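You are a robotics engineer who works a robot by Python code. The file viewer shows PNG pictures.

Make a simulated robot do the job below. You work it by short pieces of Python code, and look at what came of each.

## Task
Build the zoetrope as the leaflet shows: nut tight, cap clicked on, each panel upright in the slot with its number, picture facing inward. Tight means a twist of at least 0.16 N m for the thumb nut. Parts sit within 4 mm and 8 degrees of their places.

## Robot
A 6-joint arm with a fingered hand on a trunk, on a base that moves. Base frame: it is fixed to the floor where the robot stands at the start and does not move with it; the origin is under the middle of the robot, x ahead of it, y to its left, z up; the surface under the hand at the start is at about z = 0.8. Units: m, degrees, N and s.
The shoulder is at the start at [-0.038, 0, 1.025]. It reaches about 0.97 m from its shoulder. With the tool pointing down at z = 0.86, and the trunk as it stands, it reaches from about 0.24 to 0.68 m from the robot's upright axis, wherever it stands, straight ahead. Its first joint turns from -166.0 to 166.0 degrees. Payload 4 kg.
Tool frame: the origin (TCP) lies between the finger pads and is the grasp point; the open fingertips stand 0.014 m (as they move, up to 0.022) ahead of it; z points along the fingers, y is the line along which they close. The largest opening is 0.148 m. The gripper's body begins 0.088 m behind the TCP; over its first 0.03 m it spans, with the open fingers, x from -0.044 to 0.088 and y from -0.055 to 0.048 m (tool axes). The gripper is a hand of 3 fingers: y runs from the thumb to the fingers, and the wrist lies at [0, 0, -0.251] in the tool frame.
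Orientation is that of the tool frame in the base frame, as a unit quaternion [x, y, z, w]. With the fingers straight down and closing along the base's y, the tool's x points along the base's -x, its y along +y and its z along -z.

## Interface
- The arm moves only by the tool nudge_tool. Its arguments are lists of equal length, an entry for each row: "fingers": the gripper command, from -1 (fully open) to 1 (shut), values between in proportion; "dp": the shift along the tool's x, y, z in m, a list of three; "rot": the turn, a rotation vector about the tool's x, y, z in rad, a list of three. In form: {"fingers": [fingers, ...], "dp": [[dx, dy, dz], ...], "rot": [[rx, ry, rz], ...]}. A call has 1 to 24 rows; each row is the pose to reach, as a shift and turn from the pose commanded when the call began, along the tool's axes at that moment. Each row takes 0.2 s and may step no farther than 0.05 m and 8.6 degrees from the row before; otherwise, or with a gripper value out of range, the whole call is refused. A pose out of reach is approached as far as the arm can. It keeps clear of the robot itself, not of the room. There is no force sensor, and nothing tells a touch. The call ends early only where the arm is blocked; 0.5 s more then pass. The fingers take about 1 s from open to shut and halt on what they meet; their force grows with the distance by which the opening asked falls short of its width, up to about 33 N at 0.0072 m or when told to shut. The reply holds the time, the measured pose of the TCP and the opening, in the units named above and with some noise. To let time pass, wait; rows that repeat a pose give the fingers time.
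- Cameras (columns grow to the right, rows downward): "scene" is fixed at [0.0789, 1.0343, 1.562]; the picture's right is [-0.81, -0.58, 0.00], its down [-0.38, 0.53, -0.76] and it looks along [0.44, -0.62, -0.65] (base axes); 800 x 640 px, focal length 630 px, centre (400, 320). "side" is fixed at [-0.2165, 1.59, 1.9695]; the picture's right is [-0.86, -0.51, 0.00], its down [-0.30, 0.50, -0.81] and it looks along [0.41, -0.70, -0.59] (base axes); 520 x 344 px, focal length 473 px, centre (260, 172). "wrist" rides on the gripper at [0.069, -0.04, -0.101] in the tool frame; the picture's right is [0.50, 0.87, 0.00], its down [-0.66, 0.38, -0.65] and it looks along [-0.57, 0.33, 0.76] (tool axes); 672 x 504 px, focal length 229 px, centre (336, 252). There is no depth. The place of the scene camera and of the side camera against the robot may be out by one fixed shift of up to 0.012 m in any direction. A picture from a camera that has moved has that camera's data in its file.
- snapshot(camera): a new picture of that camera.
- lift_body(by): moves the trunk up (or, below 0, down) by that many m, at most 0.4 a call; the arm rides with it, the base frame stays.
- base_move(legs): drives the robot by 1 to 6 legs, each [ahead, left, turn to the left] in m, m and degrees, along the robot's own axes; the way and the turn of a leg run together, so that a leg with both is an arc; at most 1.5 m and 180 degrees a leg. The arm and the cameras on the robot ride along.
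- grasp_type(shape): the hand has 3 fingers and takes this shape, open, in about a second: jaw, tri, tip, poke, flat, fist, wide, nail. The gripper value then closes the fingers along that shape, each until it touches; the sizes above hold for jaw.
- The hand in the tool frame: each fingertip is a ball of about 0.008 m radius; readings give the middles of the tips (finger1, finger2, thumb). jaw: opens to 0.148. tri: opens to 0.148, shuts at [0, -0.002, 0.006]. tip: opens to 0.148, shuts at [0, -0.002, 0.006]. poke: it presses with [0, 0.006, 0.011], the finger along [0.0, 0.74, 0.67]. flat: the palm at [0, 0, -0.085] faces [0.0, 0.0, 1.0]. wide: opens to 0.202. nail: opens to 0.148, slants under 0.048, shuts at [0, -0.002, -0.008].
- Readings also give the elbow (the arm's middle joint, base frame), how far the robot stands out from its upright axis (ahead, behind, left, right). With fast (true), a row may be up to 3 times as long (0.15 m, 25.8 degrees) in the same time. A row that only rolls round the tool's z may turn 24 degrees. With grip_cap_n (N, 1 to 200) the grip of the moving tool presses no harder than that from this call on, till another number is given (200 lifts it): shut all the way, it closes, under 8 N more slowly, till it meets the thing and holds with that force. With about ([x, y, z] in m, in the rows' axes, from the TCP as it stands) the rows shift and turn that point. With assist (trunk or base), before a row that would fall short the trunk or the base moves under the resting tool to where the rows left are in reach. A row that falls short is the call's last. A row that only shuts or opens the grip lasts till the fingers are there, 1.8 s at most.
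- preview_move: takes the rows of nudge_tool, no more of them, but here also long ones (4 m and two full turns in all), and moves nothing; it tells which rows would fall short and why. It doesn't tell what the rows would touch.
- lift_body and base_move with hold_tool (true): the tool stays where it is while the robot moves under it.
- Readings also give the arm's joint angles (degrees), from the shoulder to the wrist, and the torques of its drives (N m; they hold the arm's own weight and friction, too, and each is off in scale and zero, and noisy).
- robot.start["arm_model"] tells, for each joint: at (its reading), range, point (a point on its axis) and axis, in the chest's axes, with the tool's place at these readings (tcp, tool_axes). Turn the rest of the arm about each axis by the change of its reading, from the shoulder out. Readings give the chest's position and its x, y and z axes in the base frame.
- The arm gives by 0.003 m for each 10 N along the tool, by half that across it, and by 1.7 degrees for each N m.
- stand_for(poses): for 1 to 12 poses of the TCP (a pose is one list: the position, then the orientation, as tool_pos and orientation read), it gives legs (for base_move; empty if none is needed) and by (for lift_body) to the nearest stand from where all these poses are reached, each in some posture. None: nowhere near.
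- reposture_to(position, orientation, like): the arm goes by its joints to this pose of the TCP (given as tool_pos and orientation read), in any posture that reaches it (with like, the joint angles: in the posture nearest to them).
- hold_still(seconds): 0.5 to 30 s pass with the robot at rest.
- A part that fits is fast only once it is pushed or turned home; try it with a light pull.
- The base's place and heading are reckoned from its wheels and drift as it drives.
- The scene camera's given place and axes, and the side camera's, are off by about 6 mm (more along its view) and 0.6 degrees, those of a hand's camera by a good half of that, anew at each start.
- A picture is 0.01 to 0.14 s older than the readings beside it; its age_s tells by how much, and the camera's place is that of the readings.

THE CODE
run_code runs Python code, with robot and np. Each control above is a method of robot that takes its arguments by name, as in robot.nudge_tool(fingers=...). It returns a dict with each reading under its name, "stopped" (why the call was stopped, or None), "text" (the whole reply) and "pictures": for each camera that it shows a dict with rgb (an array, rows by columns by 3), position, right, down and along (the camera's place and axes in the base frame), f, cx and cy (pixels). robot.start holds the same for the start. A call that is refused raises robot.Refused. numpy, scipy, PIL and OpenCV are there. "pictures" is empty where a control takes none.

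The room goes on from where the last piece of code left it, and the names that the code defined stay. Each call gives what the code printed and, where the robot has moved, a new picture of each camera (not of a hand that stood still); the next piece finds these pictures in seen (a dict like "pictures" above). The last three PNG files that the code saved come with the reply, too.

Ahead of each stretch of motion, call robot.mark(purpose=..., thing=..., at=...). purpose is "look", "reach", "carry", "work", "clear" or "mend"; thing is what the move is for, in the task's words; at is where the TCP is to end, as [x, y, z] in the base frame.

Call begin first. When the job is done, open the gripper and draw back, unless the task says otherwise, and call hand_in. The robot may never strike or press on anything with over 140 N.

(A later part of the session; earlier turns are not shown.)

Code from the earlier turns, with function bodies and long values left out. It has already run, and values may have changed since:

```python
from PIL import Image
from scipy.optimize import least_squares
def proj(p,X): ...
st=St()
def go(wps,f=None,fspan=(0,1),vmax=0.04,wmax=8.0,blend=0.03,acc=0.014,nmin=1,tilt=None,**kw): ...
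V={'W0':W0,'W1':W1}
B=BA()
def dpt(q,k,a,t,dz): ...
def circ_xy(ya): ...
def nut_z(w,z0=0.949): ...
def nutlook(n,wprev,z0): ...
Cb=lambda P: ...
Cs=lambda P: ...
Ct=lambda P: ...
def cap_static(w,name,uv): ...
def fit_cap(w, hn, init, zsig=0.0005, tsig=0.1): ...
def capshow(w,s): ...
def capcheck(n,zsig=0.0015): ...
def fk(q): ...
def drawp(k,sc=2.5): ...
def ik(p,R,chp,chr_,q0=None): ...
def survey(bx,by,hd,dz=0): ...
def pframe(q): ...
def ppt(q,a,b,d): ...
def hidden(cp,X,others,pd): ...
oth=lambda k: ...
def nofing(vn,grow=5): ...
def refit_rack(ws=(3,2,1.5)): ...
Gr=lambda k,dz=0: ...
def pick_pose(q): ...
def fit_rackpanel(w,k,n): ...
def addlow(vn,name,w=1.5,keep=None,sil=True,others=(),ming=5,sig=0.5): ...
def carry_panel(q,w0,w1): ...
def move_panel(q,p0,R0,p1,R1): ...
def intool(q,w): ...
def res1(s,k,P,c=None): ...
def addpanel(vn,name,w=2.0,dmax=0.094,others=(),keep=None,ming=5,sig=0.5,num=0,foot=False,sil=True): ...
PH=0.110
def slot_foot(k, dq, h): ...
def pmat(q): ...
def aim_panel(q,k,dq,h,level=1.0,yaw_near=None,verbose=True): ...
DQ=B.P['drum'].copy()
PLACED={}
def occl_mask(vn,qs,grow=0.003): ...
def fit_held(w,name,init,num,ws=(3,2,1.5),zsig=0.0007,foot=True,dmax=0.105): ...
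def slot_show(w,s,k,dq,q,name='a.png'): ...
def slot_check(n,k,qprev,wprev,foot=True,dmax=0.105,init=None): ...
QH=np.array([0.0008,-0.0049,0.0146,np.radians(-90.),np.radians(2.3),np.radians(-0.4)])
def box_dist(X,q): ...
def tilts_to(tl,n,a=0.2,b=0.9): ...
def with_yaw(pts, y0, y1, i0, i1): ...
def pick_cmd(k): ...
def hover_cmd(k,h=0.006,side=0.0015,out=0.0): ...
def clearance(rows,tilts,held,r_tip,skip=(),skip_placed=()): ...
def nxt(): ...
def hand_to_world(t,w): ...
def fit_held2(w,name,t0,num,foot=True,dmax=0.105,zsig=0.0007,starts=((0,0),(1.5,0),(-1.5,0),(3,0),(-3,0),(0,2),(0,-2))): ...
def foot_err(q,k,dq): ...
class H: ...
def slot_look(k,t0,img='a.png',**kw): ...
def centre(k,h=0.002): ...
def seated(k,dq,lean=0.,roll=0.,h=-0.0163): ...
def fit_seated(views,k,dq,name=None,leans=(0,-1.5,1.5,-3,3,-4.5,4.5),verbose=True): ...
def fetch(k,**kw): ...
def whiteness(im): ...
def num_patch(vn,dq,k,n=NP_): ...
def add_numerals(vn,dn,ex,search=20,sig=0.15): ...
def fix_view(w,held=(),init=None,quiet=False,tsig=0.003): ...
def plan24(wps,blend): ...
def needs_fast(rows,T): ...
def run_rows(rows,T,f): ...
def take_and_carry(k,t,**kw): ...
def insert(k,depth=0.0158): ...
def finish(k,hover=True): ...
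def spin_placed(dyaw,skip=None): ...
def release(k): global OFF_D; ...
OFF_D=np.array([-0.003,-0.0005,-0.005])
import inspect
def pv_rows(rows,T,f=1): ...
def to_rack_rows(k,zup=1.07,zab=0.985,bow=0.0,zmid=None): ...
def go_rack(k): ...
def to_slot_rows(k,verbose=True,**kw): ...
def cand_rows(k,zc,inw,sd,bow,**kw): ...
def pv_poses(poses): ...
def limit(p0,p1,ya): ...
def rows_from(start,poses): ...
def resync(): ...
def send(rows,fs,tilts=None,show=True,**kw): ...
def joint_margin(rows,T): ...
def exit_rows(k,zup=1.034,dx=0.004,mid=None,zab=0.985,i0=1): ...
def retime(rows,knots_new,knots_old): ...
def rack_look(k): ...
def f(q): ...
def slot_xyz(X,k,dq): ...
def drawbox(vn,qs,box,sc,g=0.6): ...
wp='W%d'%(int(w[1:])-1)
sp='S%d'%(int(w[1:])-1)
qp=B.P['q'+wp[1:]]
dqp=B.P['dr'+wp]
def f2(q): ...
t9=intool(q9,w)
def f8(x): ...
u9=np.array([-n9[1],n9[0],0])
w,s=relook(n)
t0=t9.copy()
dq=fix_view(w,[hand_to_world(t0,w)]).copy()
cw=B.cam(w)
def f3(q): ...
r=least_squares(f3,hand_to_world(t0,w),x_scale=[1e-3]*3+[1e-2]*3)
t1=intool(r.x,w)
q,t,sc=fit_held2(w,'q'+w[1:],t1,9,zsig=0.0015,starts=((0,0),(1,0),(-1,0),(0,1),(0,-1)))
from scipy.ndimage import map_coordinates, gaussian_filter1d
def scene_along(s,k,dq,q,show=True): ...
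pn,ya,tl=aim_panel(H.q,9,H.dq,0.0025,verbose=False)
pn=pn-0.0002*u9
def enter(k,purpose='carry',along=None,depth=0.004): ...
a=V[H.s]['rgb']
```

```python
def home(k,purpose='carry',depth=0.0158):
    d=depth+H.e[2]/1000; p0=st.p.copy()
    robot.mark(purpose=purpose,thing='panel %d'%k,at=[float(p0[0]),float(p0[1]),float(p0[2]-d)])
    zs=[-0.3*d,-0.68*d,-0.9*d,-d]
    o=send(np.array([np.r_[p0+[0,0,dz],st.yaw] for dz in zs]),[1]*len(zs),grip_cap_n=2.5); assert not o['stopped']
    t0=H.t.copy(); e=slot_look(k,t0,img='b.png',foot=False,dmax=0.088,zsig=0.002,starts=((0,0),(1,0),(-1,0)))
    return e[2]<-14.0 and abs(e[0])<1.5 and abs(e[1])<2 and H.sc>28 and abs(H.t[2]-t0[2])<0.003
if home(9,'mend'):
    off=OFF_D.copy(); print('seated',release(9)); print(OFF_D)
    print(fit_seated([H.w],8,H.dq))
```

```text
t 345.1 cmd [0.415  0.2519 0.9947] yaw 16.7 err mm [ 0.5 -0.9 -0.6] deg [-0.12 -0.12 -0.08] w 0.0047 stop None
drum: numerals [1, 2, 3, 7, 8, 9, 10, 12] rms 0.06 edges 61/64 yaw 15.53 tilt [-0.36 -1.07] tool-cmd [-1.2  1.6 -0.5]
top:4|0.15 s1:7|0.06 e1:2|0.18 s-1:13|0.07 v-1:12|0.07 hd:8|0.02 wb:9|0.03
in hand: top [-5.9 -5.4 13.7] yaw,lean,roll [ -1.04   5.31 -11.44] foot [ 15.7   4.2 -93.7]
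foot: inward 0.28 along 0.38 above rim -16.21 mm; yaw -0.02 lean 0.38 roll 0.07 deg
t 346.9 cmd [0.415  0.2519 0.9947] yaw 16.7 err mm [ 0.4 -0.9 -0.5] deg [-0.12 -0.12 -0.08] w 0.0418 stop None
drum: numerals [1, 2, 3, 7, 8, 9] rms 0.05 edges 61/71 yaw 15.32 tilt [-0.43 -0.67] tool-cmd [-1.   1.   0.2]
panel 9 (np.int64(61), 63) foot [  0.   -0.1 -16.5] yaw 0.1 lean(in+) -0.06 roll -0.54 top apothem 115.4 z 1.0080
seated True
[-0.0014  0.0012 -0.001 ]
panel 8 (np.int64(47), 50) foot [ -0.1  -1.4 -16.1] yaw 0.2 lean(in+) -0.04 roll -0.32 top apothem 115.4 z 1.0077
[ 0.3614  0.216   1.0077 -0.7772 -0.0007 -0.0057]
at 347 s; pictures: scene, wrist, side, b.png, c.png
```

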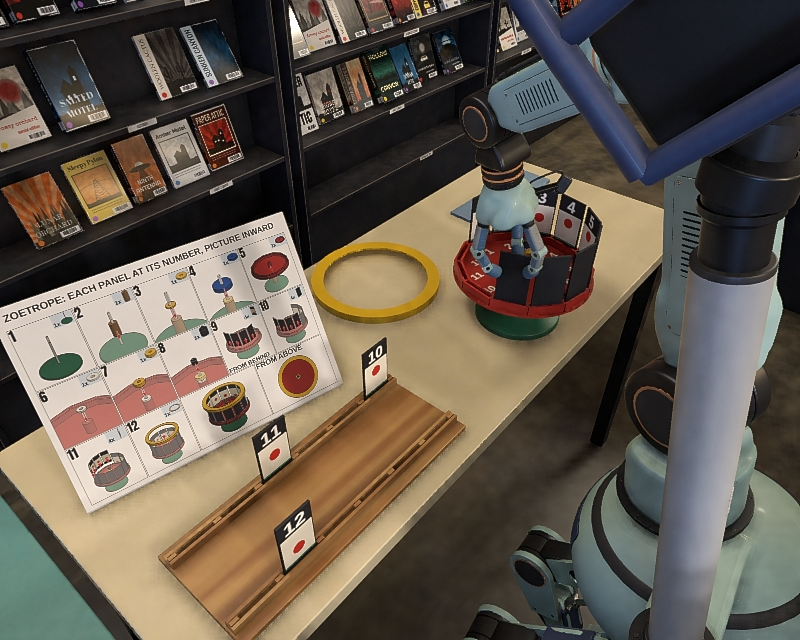

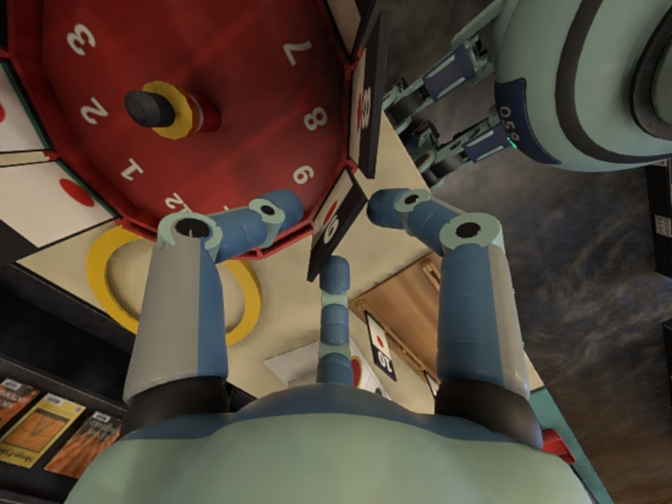

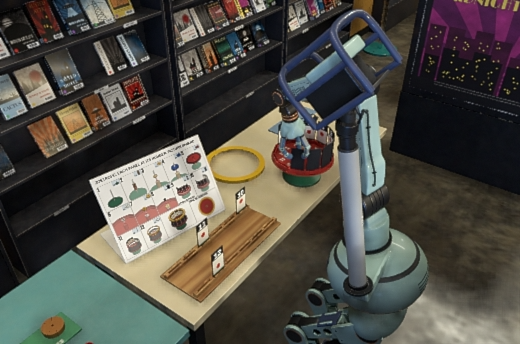

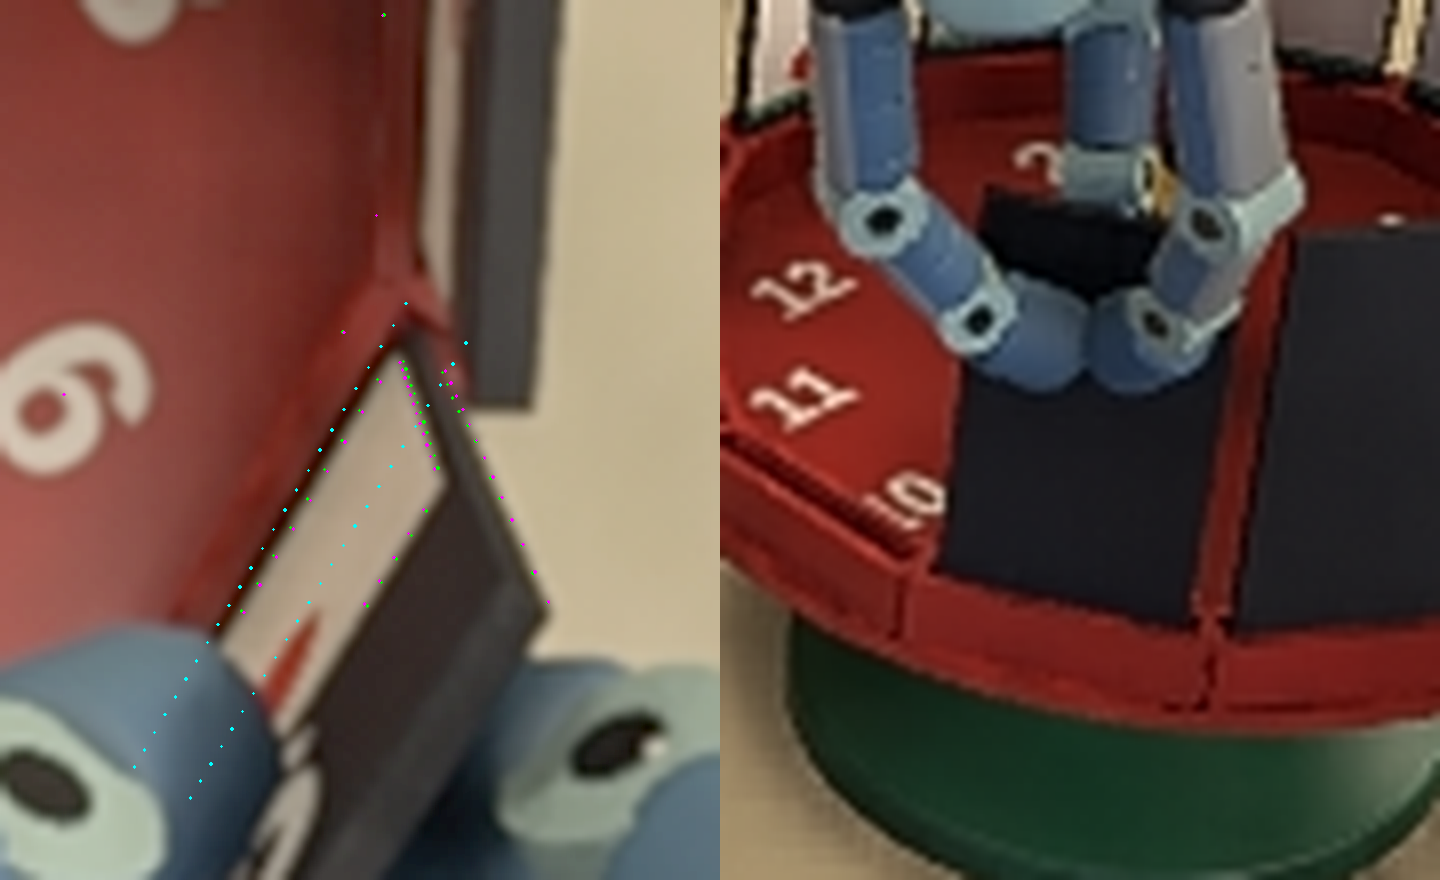

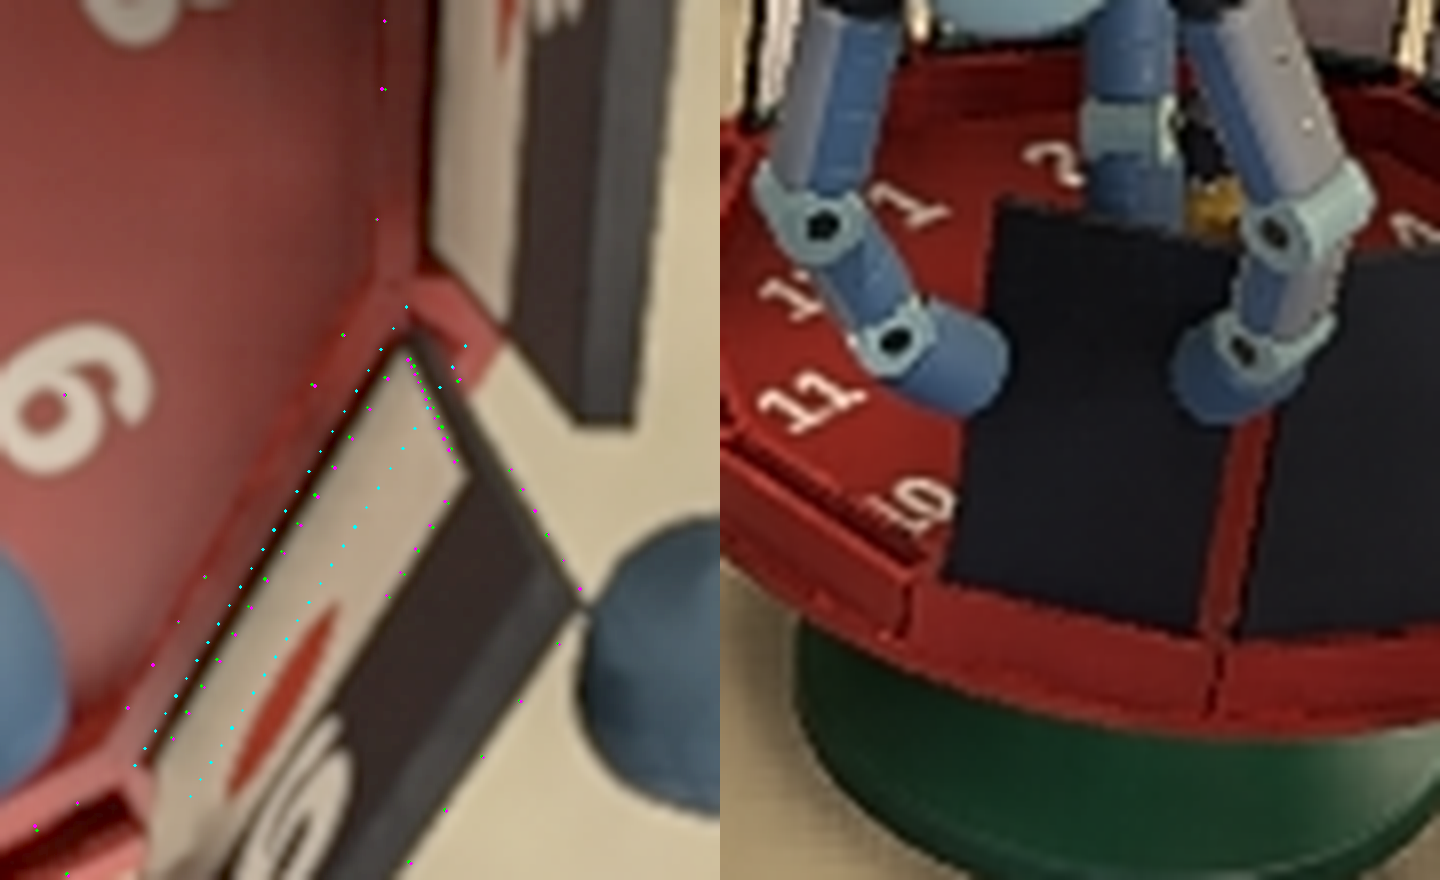

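```python
PLACED[8]=B.P['f8'].copy()
def go_rack(k):
    for zup,bow in ((1.06,0.0),(1.065,0.03),(1.055,0.06),(1.07,-0.04)):
        rows,T=to_rack_rows(k,zup=zup,bow=bow); c=clearance(rows,T,False,0.029)
        if c[0][0]>4.0 and len(rows)<=24 and min(joint_margin(rows,T))>0.5 and pv_rows(rows,T,st.f).startswith('every row'): break
    else: raise AssertionError('no way '+str(c))
    print('rows',len(rows),c,'fast',needs_fast(rows,T),zup,bow)
    robot.mark(purpose='reach',thing='panel %d'%k,at=[float(v) for v in rows[-1][:3]])
    run_rows(rows,T,st.f)
    return rack_look(k)
def nominal_hold(t):
    QH[:]=[t[0],-0.0048,t[2]]+list(np.radians([-90+0.3,np.clip(2.2+(-t[1]*1000-2.2)*0.7,1.5,4.5),0.3]))
okp=go_rack(10); print(okp)
if okp:
    nominal_hold(H.pick)
    e=take_and_carry(10,H.pick,side=0.0015,h=0.007); print(e); scene_along(H.s,10,H.dq,H.q)
```

```text
rows 20 [(5.6, ('slot', 9), 0), (8.0, ('rack', 10), 19), (13.2, ('slot', 8), 0), (58.3, 'cap', 0)] fast False 1.06 0.0
t 351.4 cmd [0.5315 0.4738 0.9041] yaw -95.0 err mm [0.3 0.3 1. ] deg [ 0.16 -0.01 -0.11] w 0.042 stop None
fit 70 0.06 in hand: top [ 0.3 -4.4 13.6] [ 0.14 -0.01 -0.07]
True
to slot 10 rows 18 [(6.6, ('slot', 9), 17), (8.7, 'rim', 17), (67.6, ('slot', 8), 17), (88.0, 'cap', 17)] (1.055, -0.05, 0.0, 0) fast False
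t 353.3 cmd [0.5315 0.4738 0.9041] yaw -95.0 err mm [0.2 0.  1.1] deg [ 0.16 -0.01 -0.11] w 0.007 stop None
[[0.0069, 0.0042, 0.0068], [-0.0098, 0.0057, 0.0066], [-0.0005, -0.0124, 0.006]]
t 357.4 cmd [0.4751 0.2518 1.0192] yaw -15.2 err mm [-1.6  0.7 -0.9] deg [ 0.12 -0.21  0.05] w 0.0057 stop None
j7 -98.1
drum: numerals [1, 2, 3, 9, 10, 11, 12] rms 0.04 edges 52/60 yaw 15.30 tilt [-0.59 -0.51] tool-cmd [-0.3  1.7  0.3]
top:7|0.09 s1:7|0.03 e1:2|0.06 s-1:11|0.17 v-1:12|0.10 hd:6|0.04 wb:14|0.13 bt:12|0.10
in hand: top [ 1.2 -5.3 13.5] yaw,lean,roll [1.15 1.6  1.87] foot [ -2.4  -2.3 -96.4]
foot: inward 4.36 along 0.28 above rim 8.72 mm; yaw 0.81 lean -2.32 roll 1.59 deg
[4.3582 0.2771 8.7174]
scene: seams [-0.2  1.1] edges [0.6 0.8] along 0.53 (wrist 0.28)
at 357 s; pictures: scene, wrist, side, p.png, a.png
```

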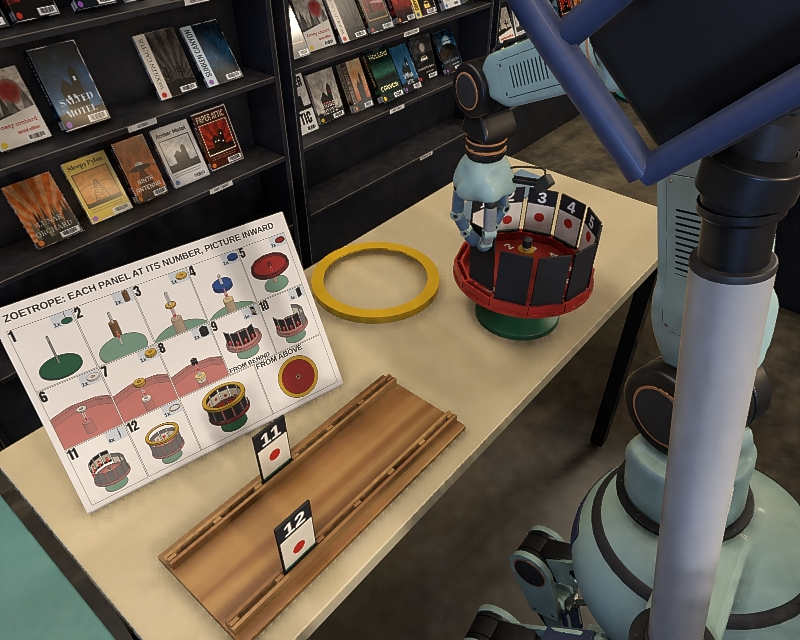

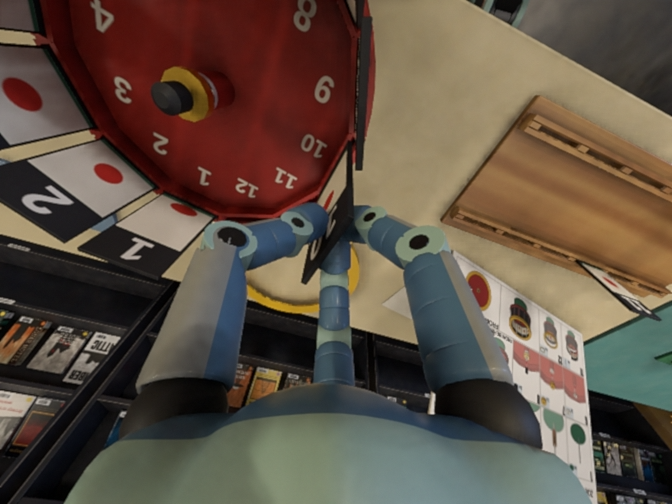

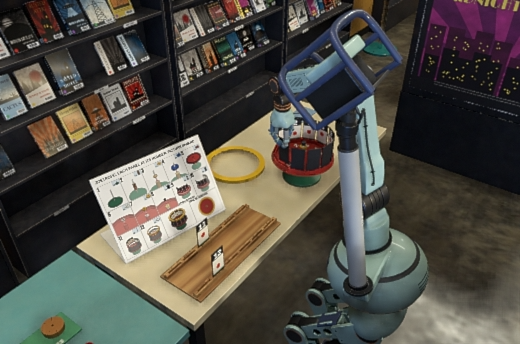

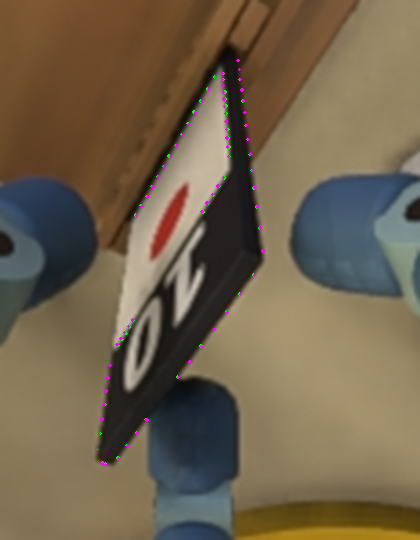

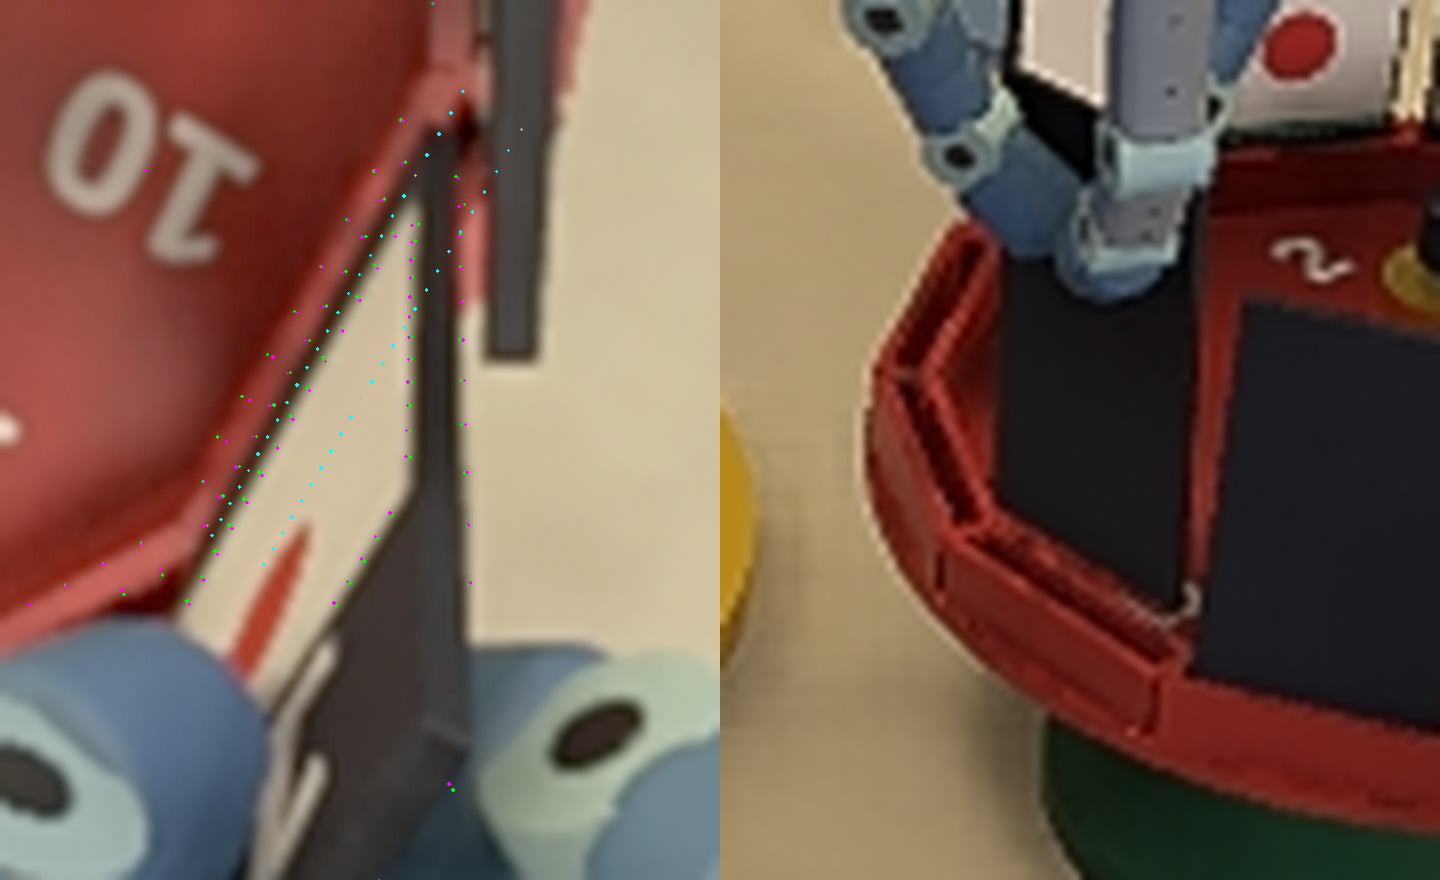

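```python
def finish2(k,centre_first=True,scene=True):
    e=centre(k) if centre_first else H.e
    sa=scene_along(H.s,k,H.dq,H.q) if scene else e[1]
    if not(abs(e[0])<1.6 and abs(e[1])<1.7 and H.sc>30 and e[2]>0.5 and H.nn>=3 and abs(sa-e[1])<1.3): print('CHECK centre'); return False
    if not enter(k,along=(e[1]*2+sa)/3): print('CHECK enter'); return False
    if not home(k): print('CHECK home'); return False
    ok=release(k); print('seated',ok); return ok
print(finish2(10))
```

```text
t 358.3 cmd [0.4725 0.2529 1.0127] yaw -16.0 err mm [1.7 1.  0.5] deg [-0.02  0.02 -0.04] w 0.0057 stop None
drum: numerals [1, 2, 3, 9, 10, 11, 12] rms 0.05 edges 42/45 yaw 15.31 tilt [-0.58 -0.5 ] tool-cmd [-0.1  1.2  0.1]
top:7|0.17 s1:7|0.09 e1:2|0.06 s-1:11|0.29 v-1:12|0.12 hd:5|0.06 wb:14|0.04 bt:8|1.65
in hand: top [ 1.3 -5.2 13.3] yaw,lean,roll [1.02 1.35 1.72] foot [ -2.   -2.6 -96.6]
foot: inward 0.93 along 0.21 above rim 1.61 mm; yaw -0.10 lean -0.34 roll 0.13 deg
scene: seams [-0.1  1.1] edges [-0.6 -0.4] along -0.79 (wrist 0.21)
t 359.1 cmd [0.4725 0.2532 1.0071] yaw -15.9 err mm [ 0.4 -0.8  0.8] deg [ 0.08 -0.17 -0.01] w 0.0074 stop None
drum: numerals [1, 2, 3, 9, 10, 11, 12] rms 0.05 edges 39/40 yaw 15.26 tilt [-0.41 -0.33] tool-cmd [-0.4  1.   0.8]
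top:4|0.07 s1:7|0.04 e1:2|0.04 s-1:11|0.45 v-1:12|0.09 hd:5|0.05 wb:14|0.03
in hand: top [ 1.8 -5.  13.6] yaw,lean,roll [0.78 1.2  2.58] foot [ -3.2  -2.7 -96.2]
foot: inward 0.04 along -0.38 above rim -2.60 mm; yaw -0.32 lean -0.01 roll 0.43 deg
scene: seams [-0.1  1.3] edges [1.3 1.8] along 0.57 (wrist -0.38)
t 360.2 cmd [0.4725 0.2532 0.9939] yaw -15.9 err mm [ 1.3 -0.   0.5] deg [ 0.08 -0.17 -0.01] w 0.0074 stop None
drum: numerals [1, 2, 3, 9, 10, 11, 12] rms 0.07 edges 18/18 yaw 15.30 tilt [-0.4  -0.28] tool-cmd [-0.3  0.7  0.9]
top:4|0.03 s1:7|0.03 e1:2|0.01 s-1:8|0.40 v-1:12|0.09 hd:5|0.02 wb:14|0.03
in hand: top [ 1.7 -5.  13.8] yaw,lean,roll [0.75 1.29 2.71] foot [ -3.5  -2.6 -96. ]
foot: inward 0.06 along -0.60 above rim -15.45 mm; yaw -0.34 lean 0.16 roll 0.60 deg
t 361.4 cmd [0.4725 0.2532 0.9939] yaw -15.9 err mm [ 1.3 -0.1  0.7] deg [ 0.08 -0.17 -0.01] w 0.042 stop None
drum: numerals [1, 2, 3, 9, 10] rms 0.09 edges 16/21 yaw 15.30 tilt [-0.37 -0.28] tool-cmd [-0.3  0.6  1. ]
panel 10 (np.int64(61), 66) foot [  0.1  -0.3 -16.3] yaw -0.1 lean(in+) 0.43 roll 0.11 top apothem 114.4 z 1.0079
seated True
True
at 362 s; pictures: scene, wrist, side, b.png, c.png
```

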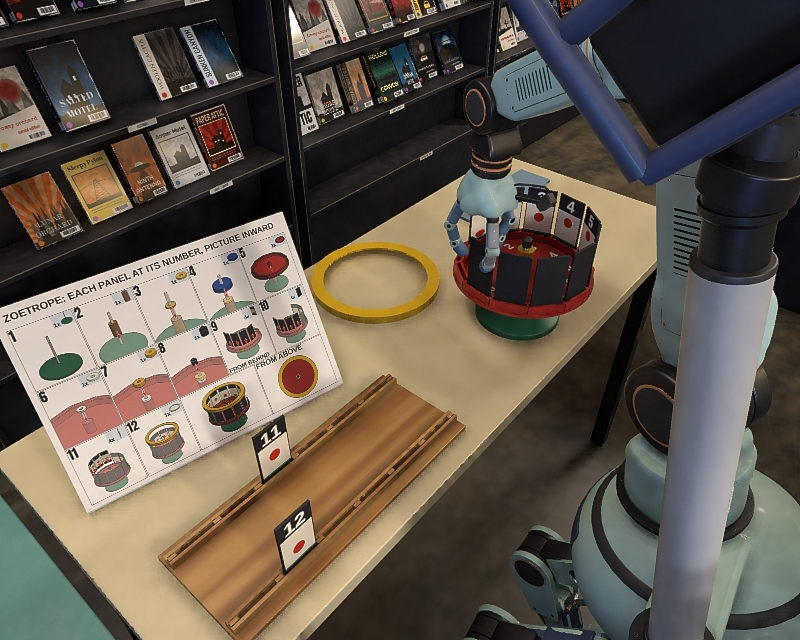

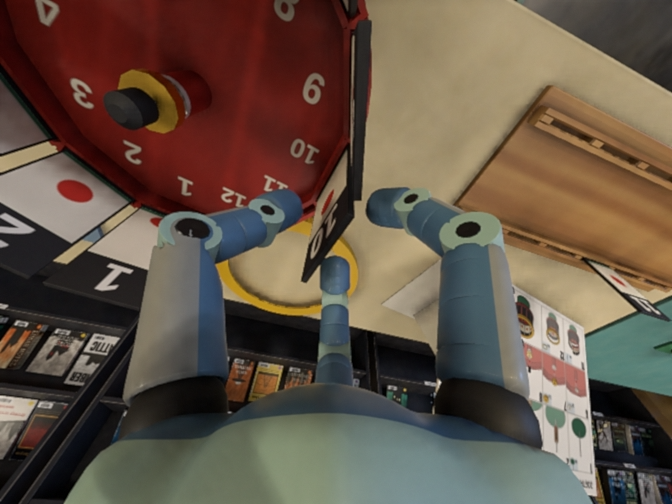

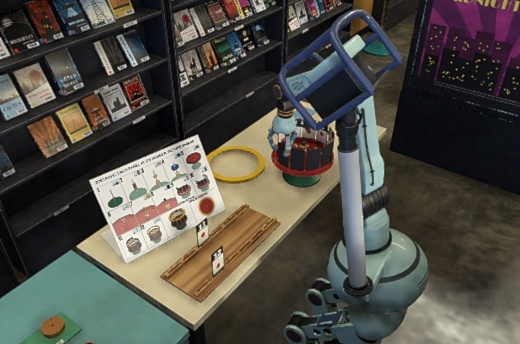

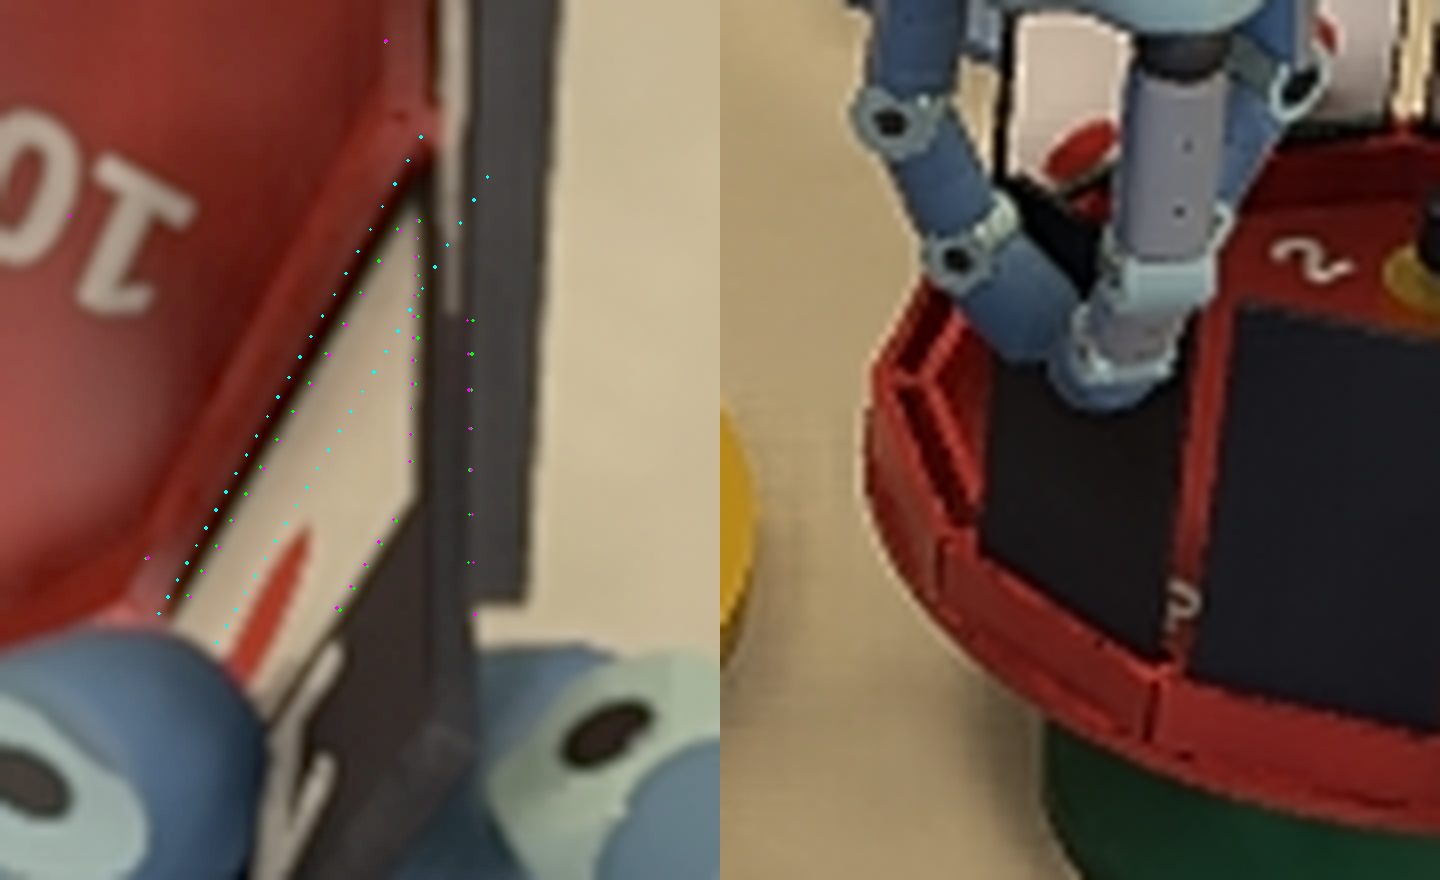

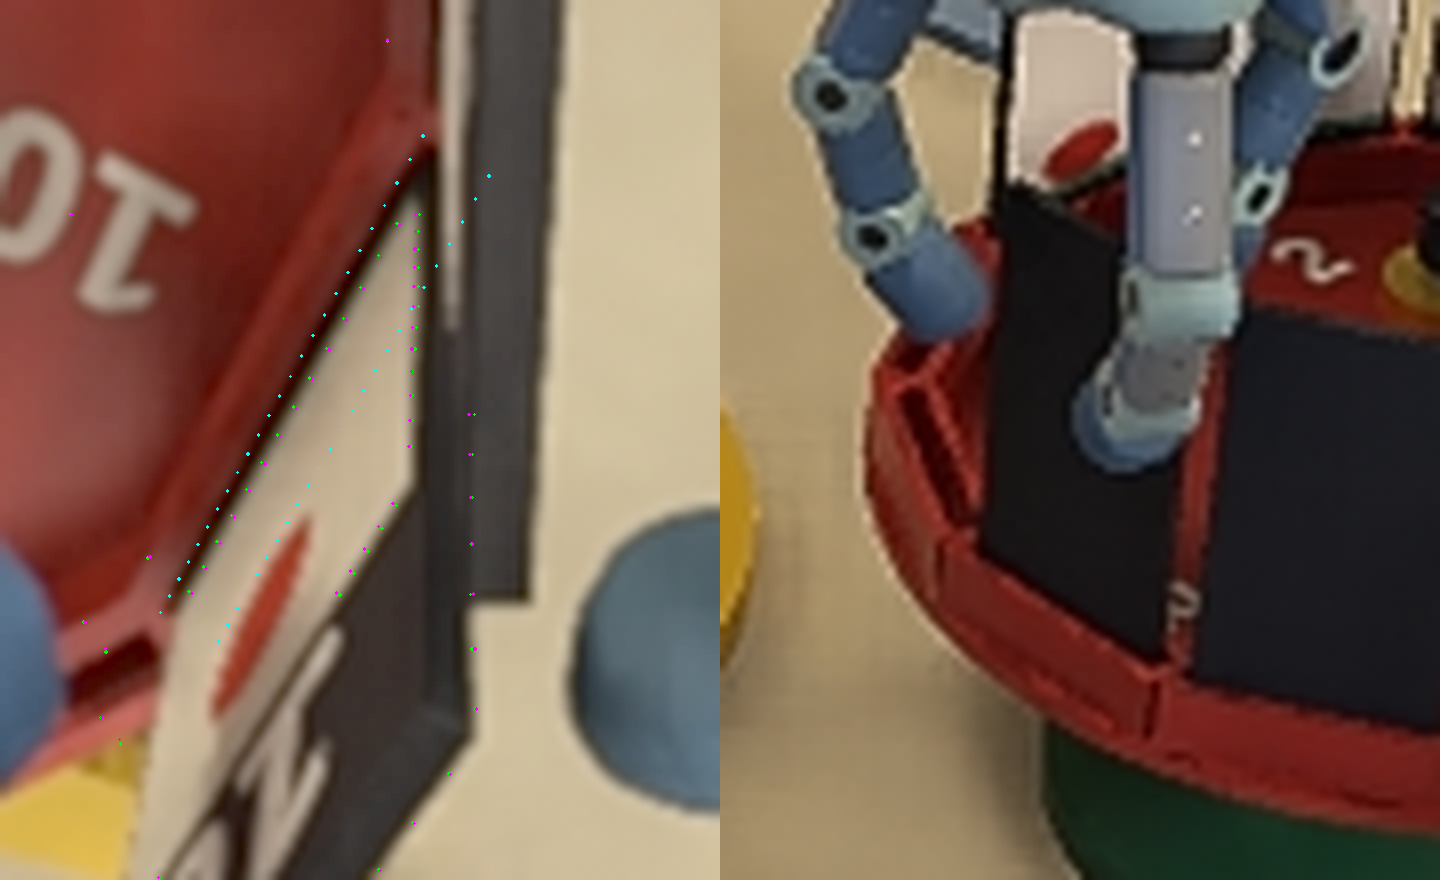

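```python
def nominal_hold(t):
    QH[:]=[t[0],-0.005,t[2]]+list(np.radians([-90+0.5,2.4,0.9]))
okp=go_rack(11); print(okp)
if okp:
    nominal_hold(H.pick)
    e=take_and_carry(11,H.pick,side=0.0015,h=0.006); print(e); scene_along(H.s,11,H.dq,H.q)
```

```text
rows 17 [(8.3, ('slot', 10), 0), (8.5, ('rack', 11), 16), (13.7, ('slot', 9), 0), (56.3, 'cap', 0)] fast False 1.06 0.0
t 365.4 cmd [0.55   0.6831 0.9041] yaw -95.0 err mm [-0.3 -0.  -0.6] deg [-0.33 -0.15  0.06] w 0.0421 stop None
fit 68 0.06 in hand: top [ 0.8 -3.9 14.3] [-0.13 -0.16  0.26]
True
to slot 11 rows 18 [(6.6, ('slot', 10), 17), (6.6, 'rim', 17), (63.6, ('slot', 1), 17), (67.0, ('slot', 9), 17)] (1.055, -0.05, 0.0, 0) fast False
t 367.3 cmd [0.55   0.6831 0.9041] yaw -95.0 err mm [-0.4  0.2 -0.4] deg [-0.25 -0.23  0.06] w 0.0035 stop None
[[0.007, 0.0047, 0.006], [-0.0068, 0.0053, 0.0057], [-0.0001, -0.0115, 0.007]]
t 371.3 cmd [0.5279 0.2214 1.016 ] yaw -45.4 err mm [ 0.1 -0.4 -0. ] deg [0.06 0.21 0.12] w 0.0011 stop None
j7 -70.0
drum: numerals [1, 2, 3, 4, 10, 11, 12] rms 0.05 edges 32/43 yaw 15.24 tilt [-0.29 -0.04] tool-cmd [-0.5  0.7  0.8]
top:8|0.13 s1:7|0.04 e1:2|0.27 s-1:10|0.10 v-1:12|0.08 hd:6|0.03 wb:14|0.04 bt:2|0.92
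in hand: top [ 1.4 -4.8 14.1] yaw,lean,roll [1.11 2.03 2.21] foot [ -2.9  -1.  -95.7]
foot: inward 0.80 along -0.07 above rim 7.26 mm; yaw 0.65 lean -0.57 roll 1.29 deg
[ 0.8032 -0.0664  7.2604]
scene: seams [-3.  -0.4] edges [3.2 3.3] along 4.88 (wrist -0.07)
at 371 s; pictures: scene, wrist, side, p.png, a.png
```

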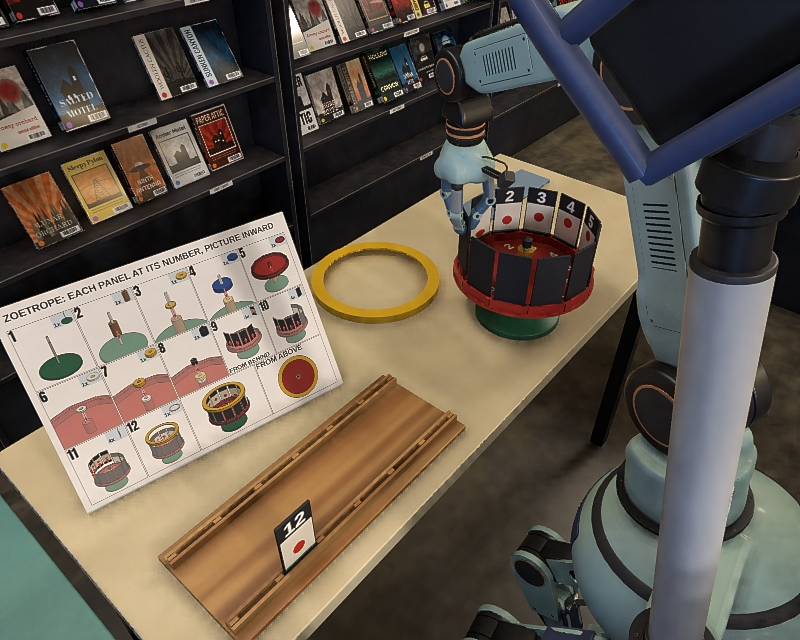

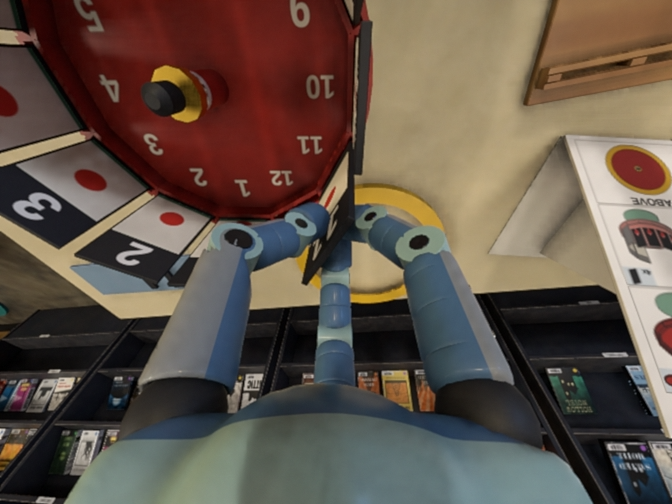

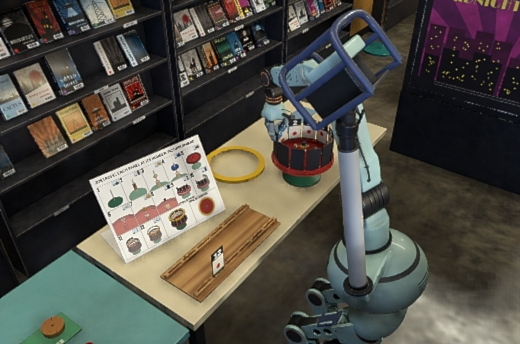

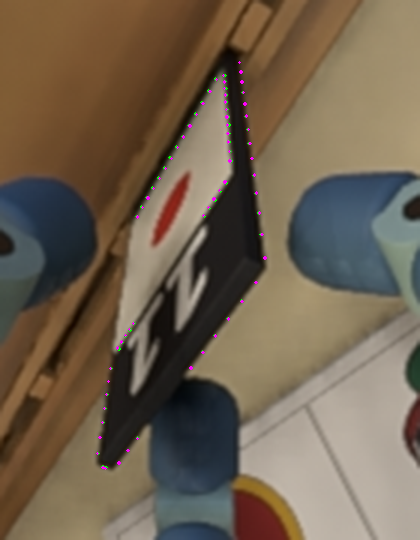

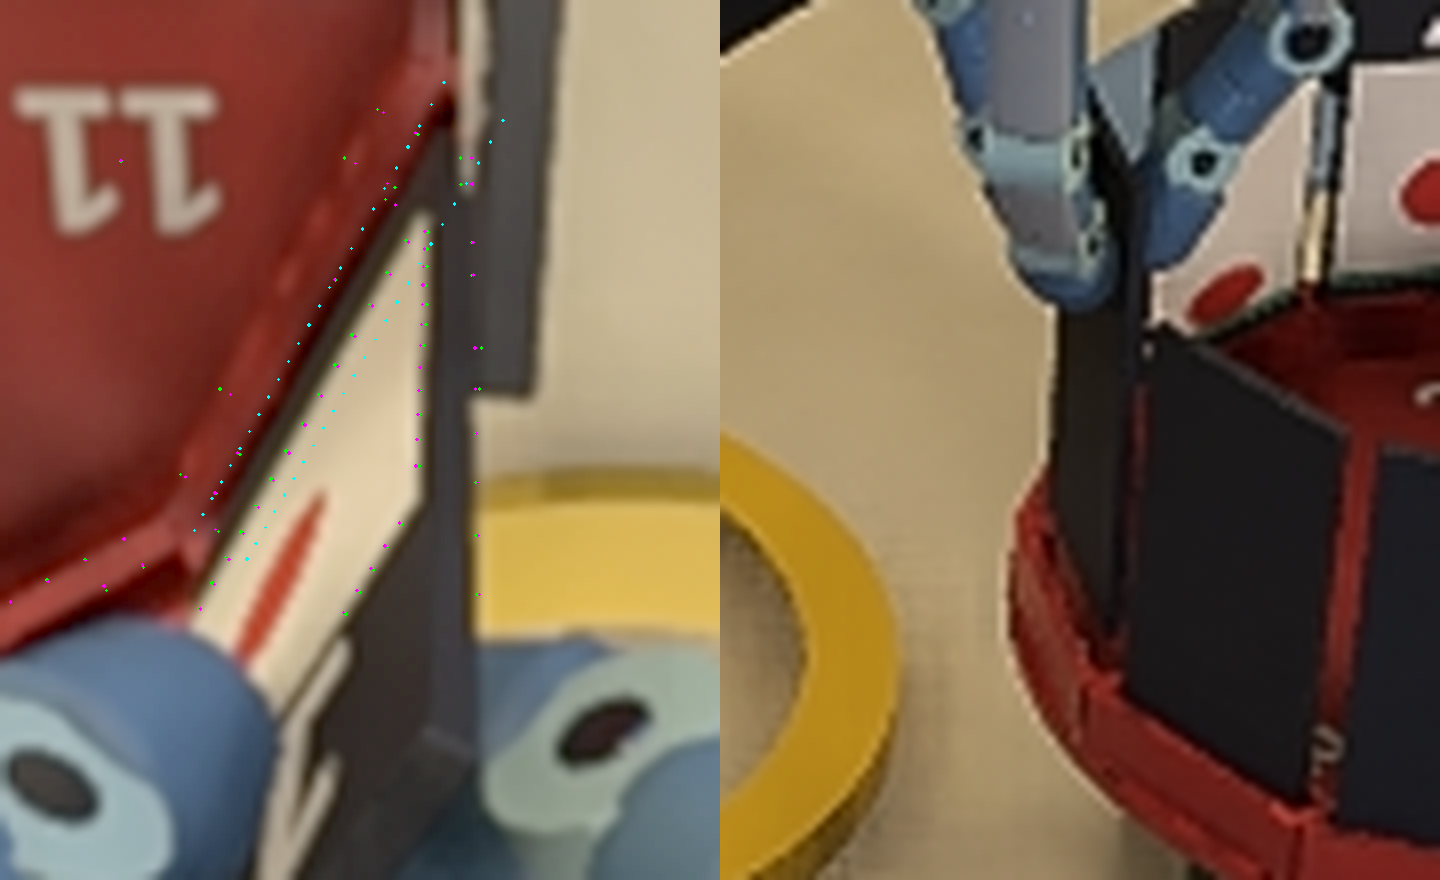

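```python
src=inspect.getsource(fit_held2).replace("best=None; kf=nofing(w)","best=None; k1=nofing(w); k2=occl_mask(w,[PLACED[j] for j in PLACED if (j-num)%12==11],grow=0.0008); kf=lambda u:k1(u)&k2(u)")
exec(src)
q,t,sc=fit_held2(H.w,'q'+H.w[1:],H.t.copy(),11); print(sc); aim_panel(q,11,H.dq,0); slot_show(H.w,H.s,11,H.dq,q,'a.png')
P0=PLACED.copy()
PLACED.clear(); PLACED[8]=P0[8].copy(); spin_placed(dqp[5]-DQ[5])
qq,tt,sc=fit_held2(wp,'qtest',intool(qp,wp),9); print(sc); aim_panel(qq,9,dqp,0)
PLACED.clear(); PLACED.update(P0)
```

```text
top:9|0.11 s1:7|0.04 e1:2|0.26 s-1:4|0.06 v-1:12|0.08 hd:5|0.04 wb:14|0.03 bt:2|0.87
in hand: top [ 1.6 -4.8 14. ] yaw,lean,roll [1.12 2.   2.41] foot [ -3.1  -1.  -95.8]
51
foot: inward 0.82 along -0.27 above rim 7.19 mm; yaw 0.66 lean -0.60 roll 1.50 deg
top:4|0.03 s1:7|0.08 e1:2|0.11 s-1:4|0.09 v-1:12|0.07 hd:5|0.01 wb:14|0.03 bt:11|0.37
in hand: top [-0.7 -5.4 14.1] yaw,lean,roll [0.   4.67 2.57] foot [ -5.6   3.5 -95.4]
48
foot: inward 0.90 along -1.08 above rim 2.99 mm; yaw -0.28 lean -0.13 roll 0.49 deg
at 371 s; pictures: a.png
```

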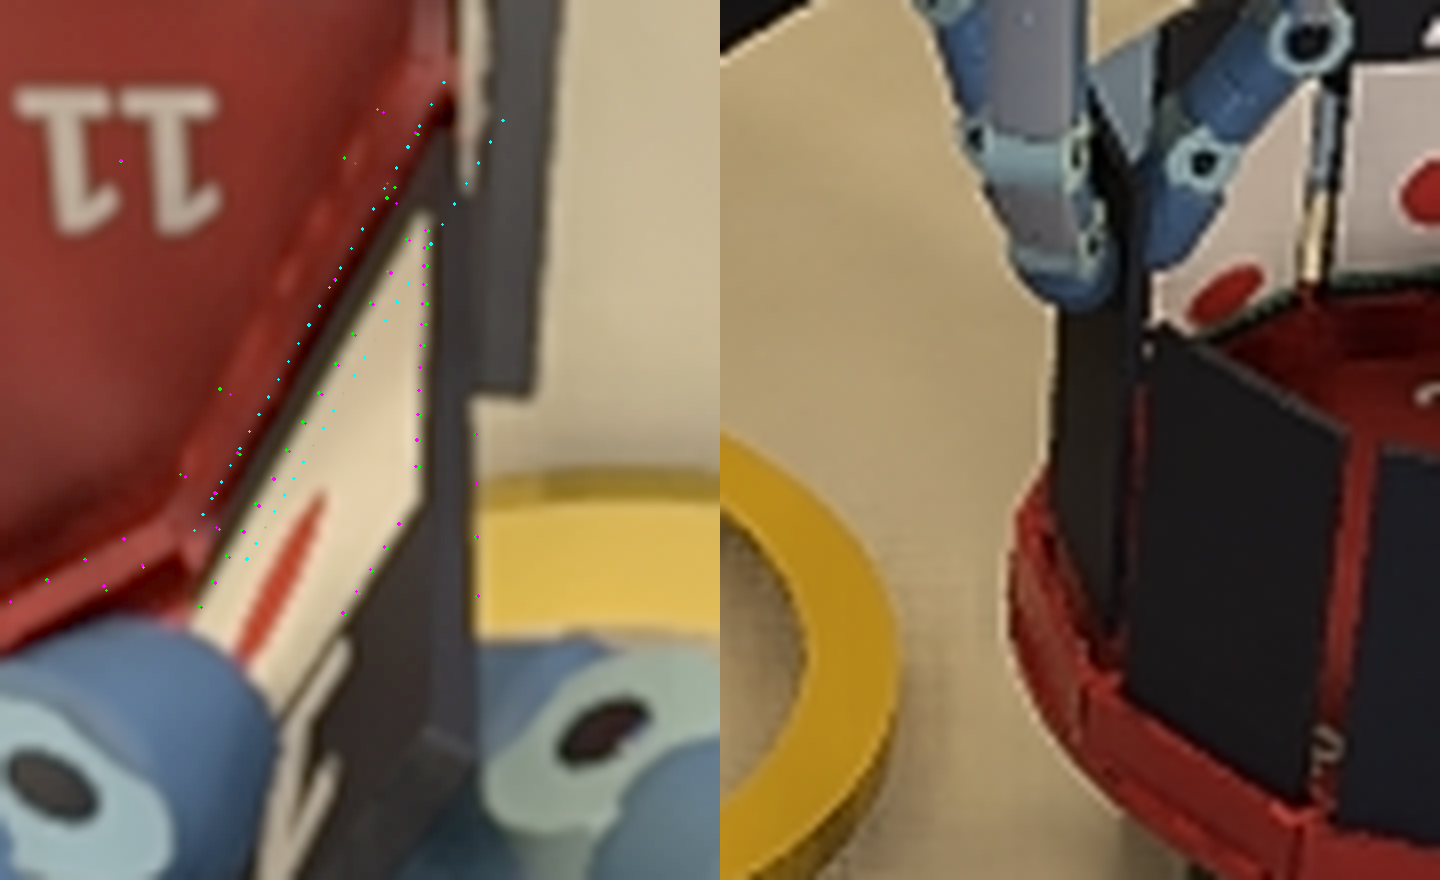

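```python
H.q,H.t,H.sc,H.e=q,t,sc,foot_err(q,11,H.dq)
def finish2(k,centre_first=True):
    e=centre(k) if centre_first else H.e
    if not(abs(e[0])<1.5 and abs(e[1])<1.3 and H.sc>30 and e[2]>0.5 and H.nn>=3): print('CHECK centre'); return False
    if not enter(k,along=e[1]+0.3): print('CHECK enter'); return False
    if not home(k): print('CHECK home'); return False
    ok=release(k); print('seated',ok); return ok
print(finish2(11))
```

```text
t 372.0 cmd [0.5262 0.2227 1.0109] yaw -46.1 err mm [-1.   0.9  0.6] deg [-0.18 -0.08 -0.16] w 0.0011 stop None
drum: numerals [1, 2, 3, 4, 10, 11, 12] rms 0.05 edges 34/34 yaw 15.30 tilt [-0.25 -0.03] tool-cmd [-1.   1.4  0.4]
top:8|0.10 s1:7|0.03 e1:2|0.20 s-1:2|0.05 v-1:8|0.10 hd:5|0.04 wb:14|0.02 bt:0|0.00
in hand: top [ 1.8 -4.8 13.9] yaw,lean,roll [1.17 1.98 2.76] foot [ -3.6  -1.1 -95.9]
foot: inward 0.13 along -0.97 above rim 1.61 mm; yaw -0.24 lean -0.16 roll 0.23 deg
t 372.9 cmd [0.5263 0.2224 1.0053] yaw -45.9 err mm [ 1.4  1.  -0.4] deg [ 0.24 -0.07  0.12] w 0.0015 stop None
drum: numerals [1, 2, 3, 4, 10, 11, 12] rms 0.05 edges 31/32 yaw 15.20 tilt [-0.33 -0.06] tool-cmd [-0.3  0.8  0.6]
top:7|0.10 s1:7|0.02 e1:2|0.07 s-1:2|0.17 v-1:12|0.12 hd:5|0.05 wb:14|0.01
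in hand: top [ 2.  -4.3 13.9] yaw,lean,roll [0.6  1.34 3.02] foot [ -3.8  -1.8 -95.9]
foot: inward 0.05 along -0.26 above rim -4.08 mm; yaw -0.32 lean -0.24 roll 0.46 deg
scene: seams [-3.  -0.6] edges [ 3.1 -0.1] along 3.04 (wrist -0.26)
t 374.1 cmd [0.5263 0.2224 0.9936] yaw -45.9 err mm [ 1.9  1.9 -1.5] deg [ 0.14 -0.03  0.12] w 0.0015 stop None
drum: numerals [1, 2, 3, 4, 10, 11, 12] rms 0.06 edges 13/16 yaw 15.08 tilt [-0.27 -0.01] tool-cmd [ 0.5  1.4 -0.1]
top:7|0.07 s1:7|0.04 e1:2|0.10 s-1:2|0.37 v-1:10|0.06 hd:5|0.04 wb:14|0.03
in hand: top [ 1.5 -4.1 14. ] yaw,lean,roll [0.56 0.67 2.34] foot [ -3.   -2.8 -95.9]
foot: inward 0.13 along 0.53 above rim -16.27 mm; yaw -0.29 lean -0.91 roll -0.23 deg
t 375.3 cmd [0.5263 0.2224 0.9936] yaw -45.9 err mm [ 1.9  1.9 -1.4] deg [ 0.24 -0.07  0.12] w 0.0431 stop None
drum: numerals [1, 2, 3, 4, 10, 11] rms 0.05 edges 14/18 yaw 15.19 tilt [-0.24 -0.05] tool-cmd [ 0.6  1.4 -0. ]
panel 11 (np.int64(58), 67) foot [  0.1   0.1 -16.3] yaw -0.0 lean(in+) 0.67 roll 0.11 top apothem 113.8 z 1.0076
seated True
True
at 375 s; pictures: scene, wrist, side, b.png, c.png
```

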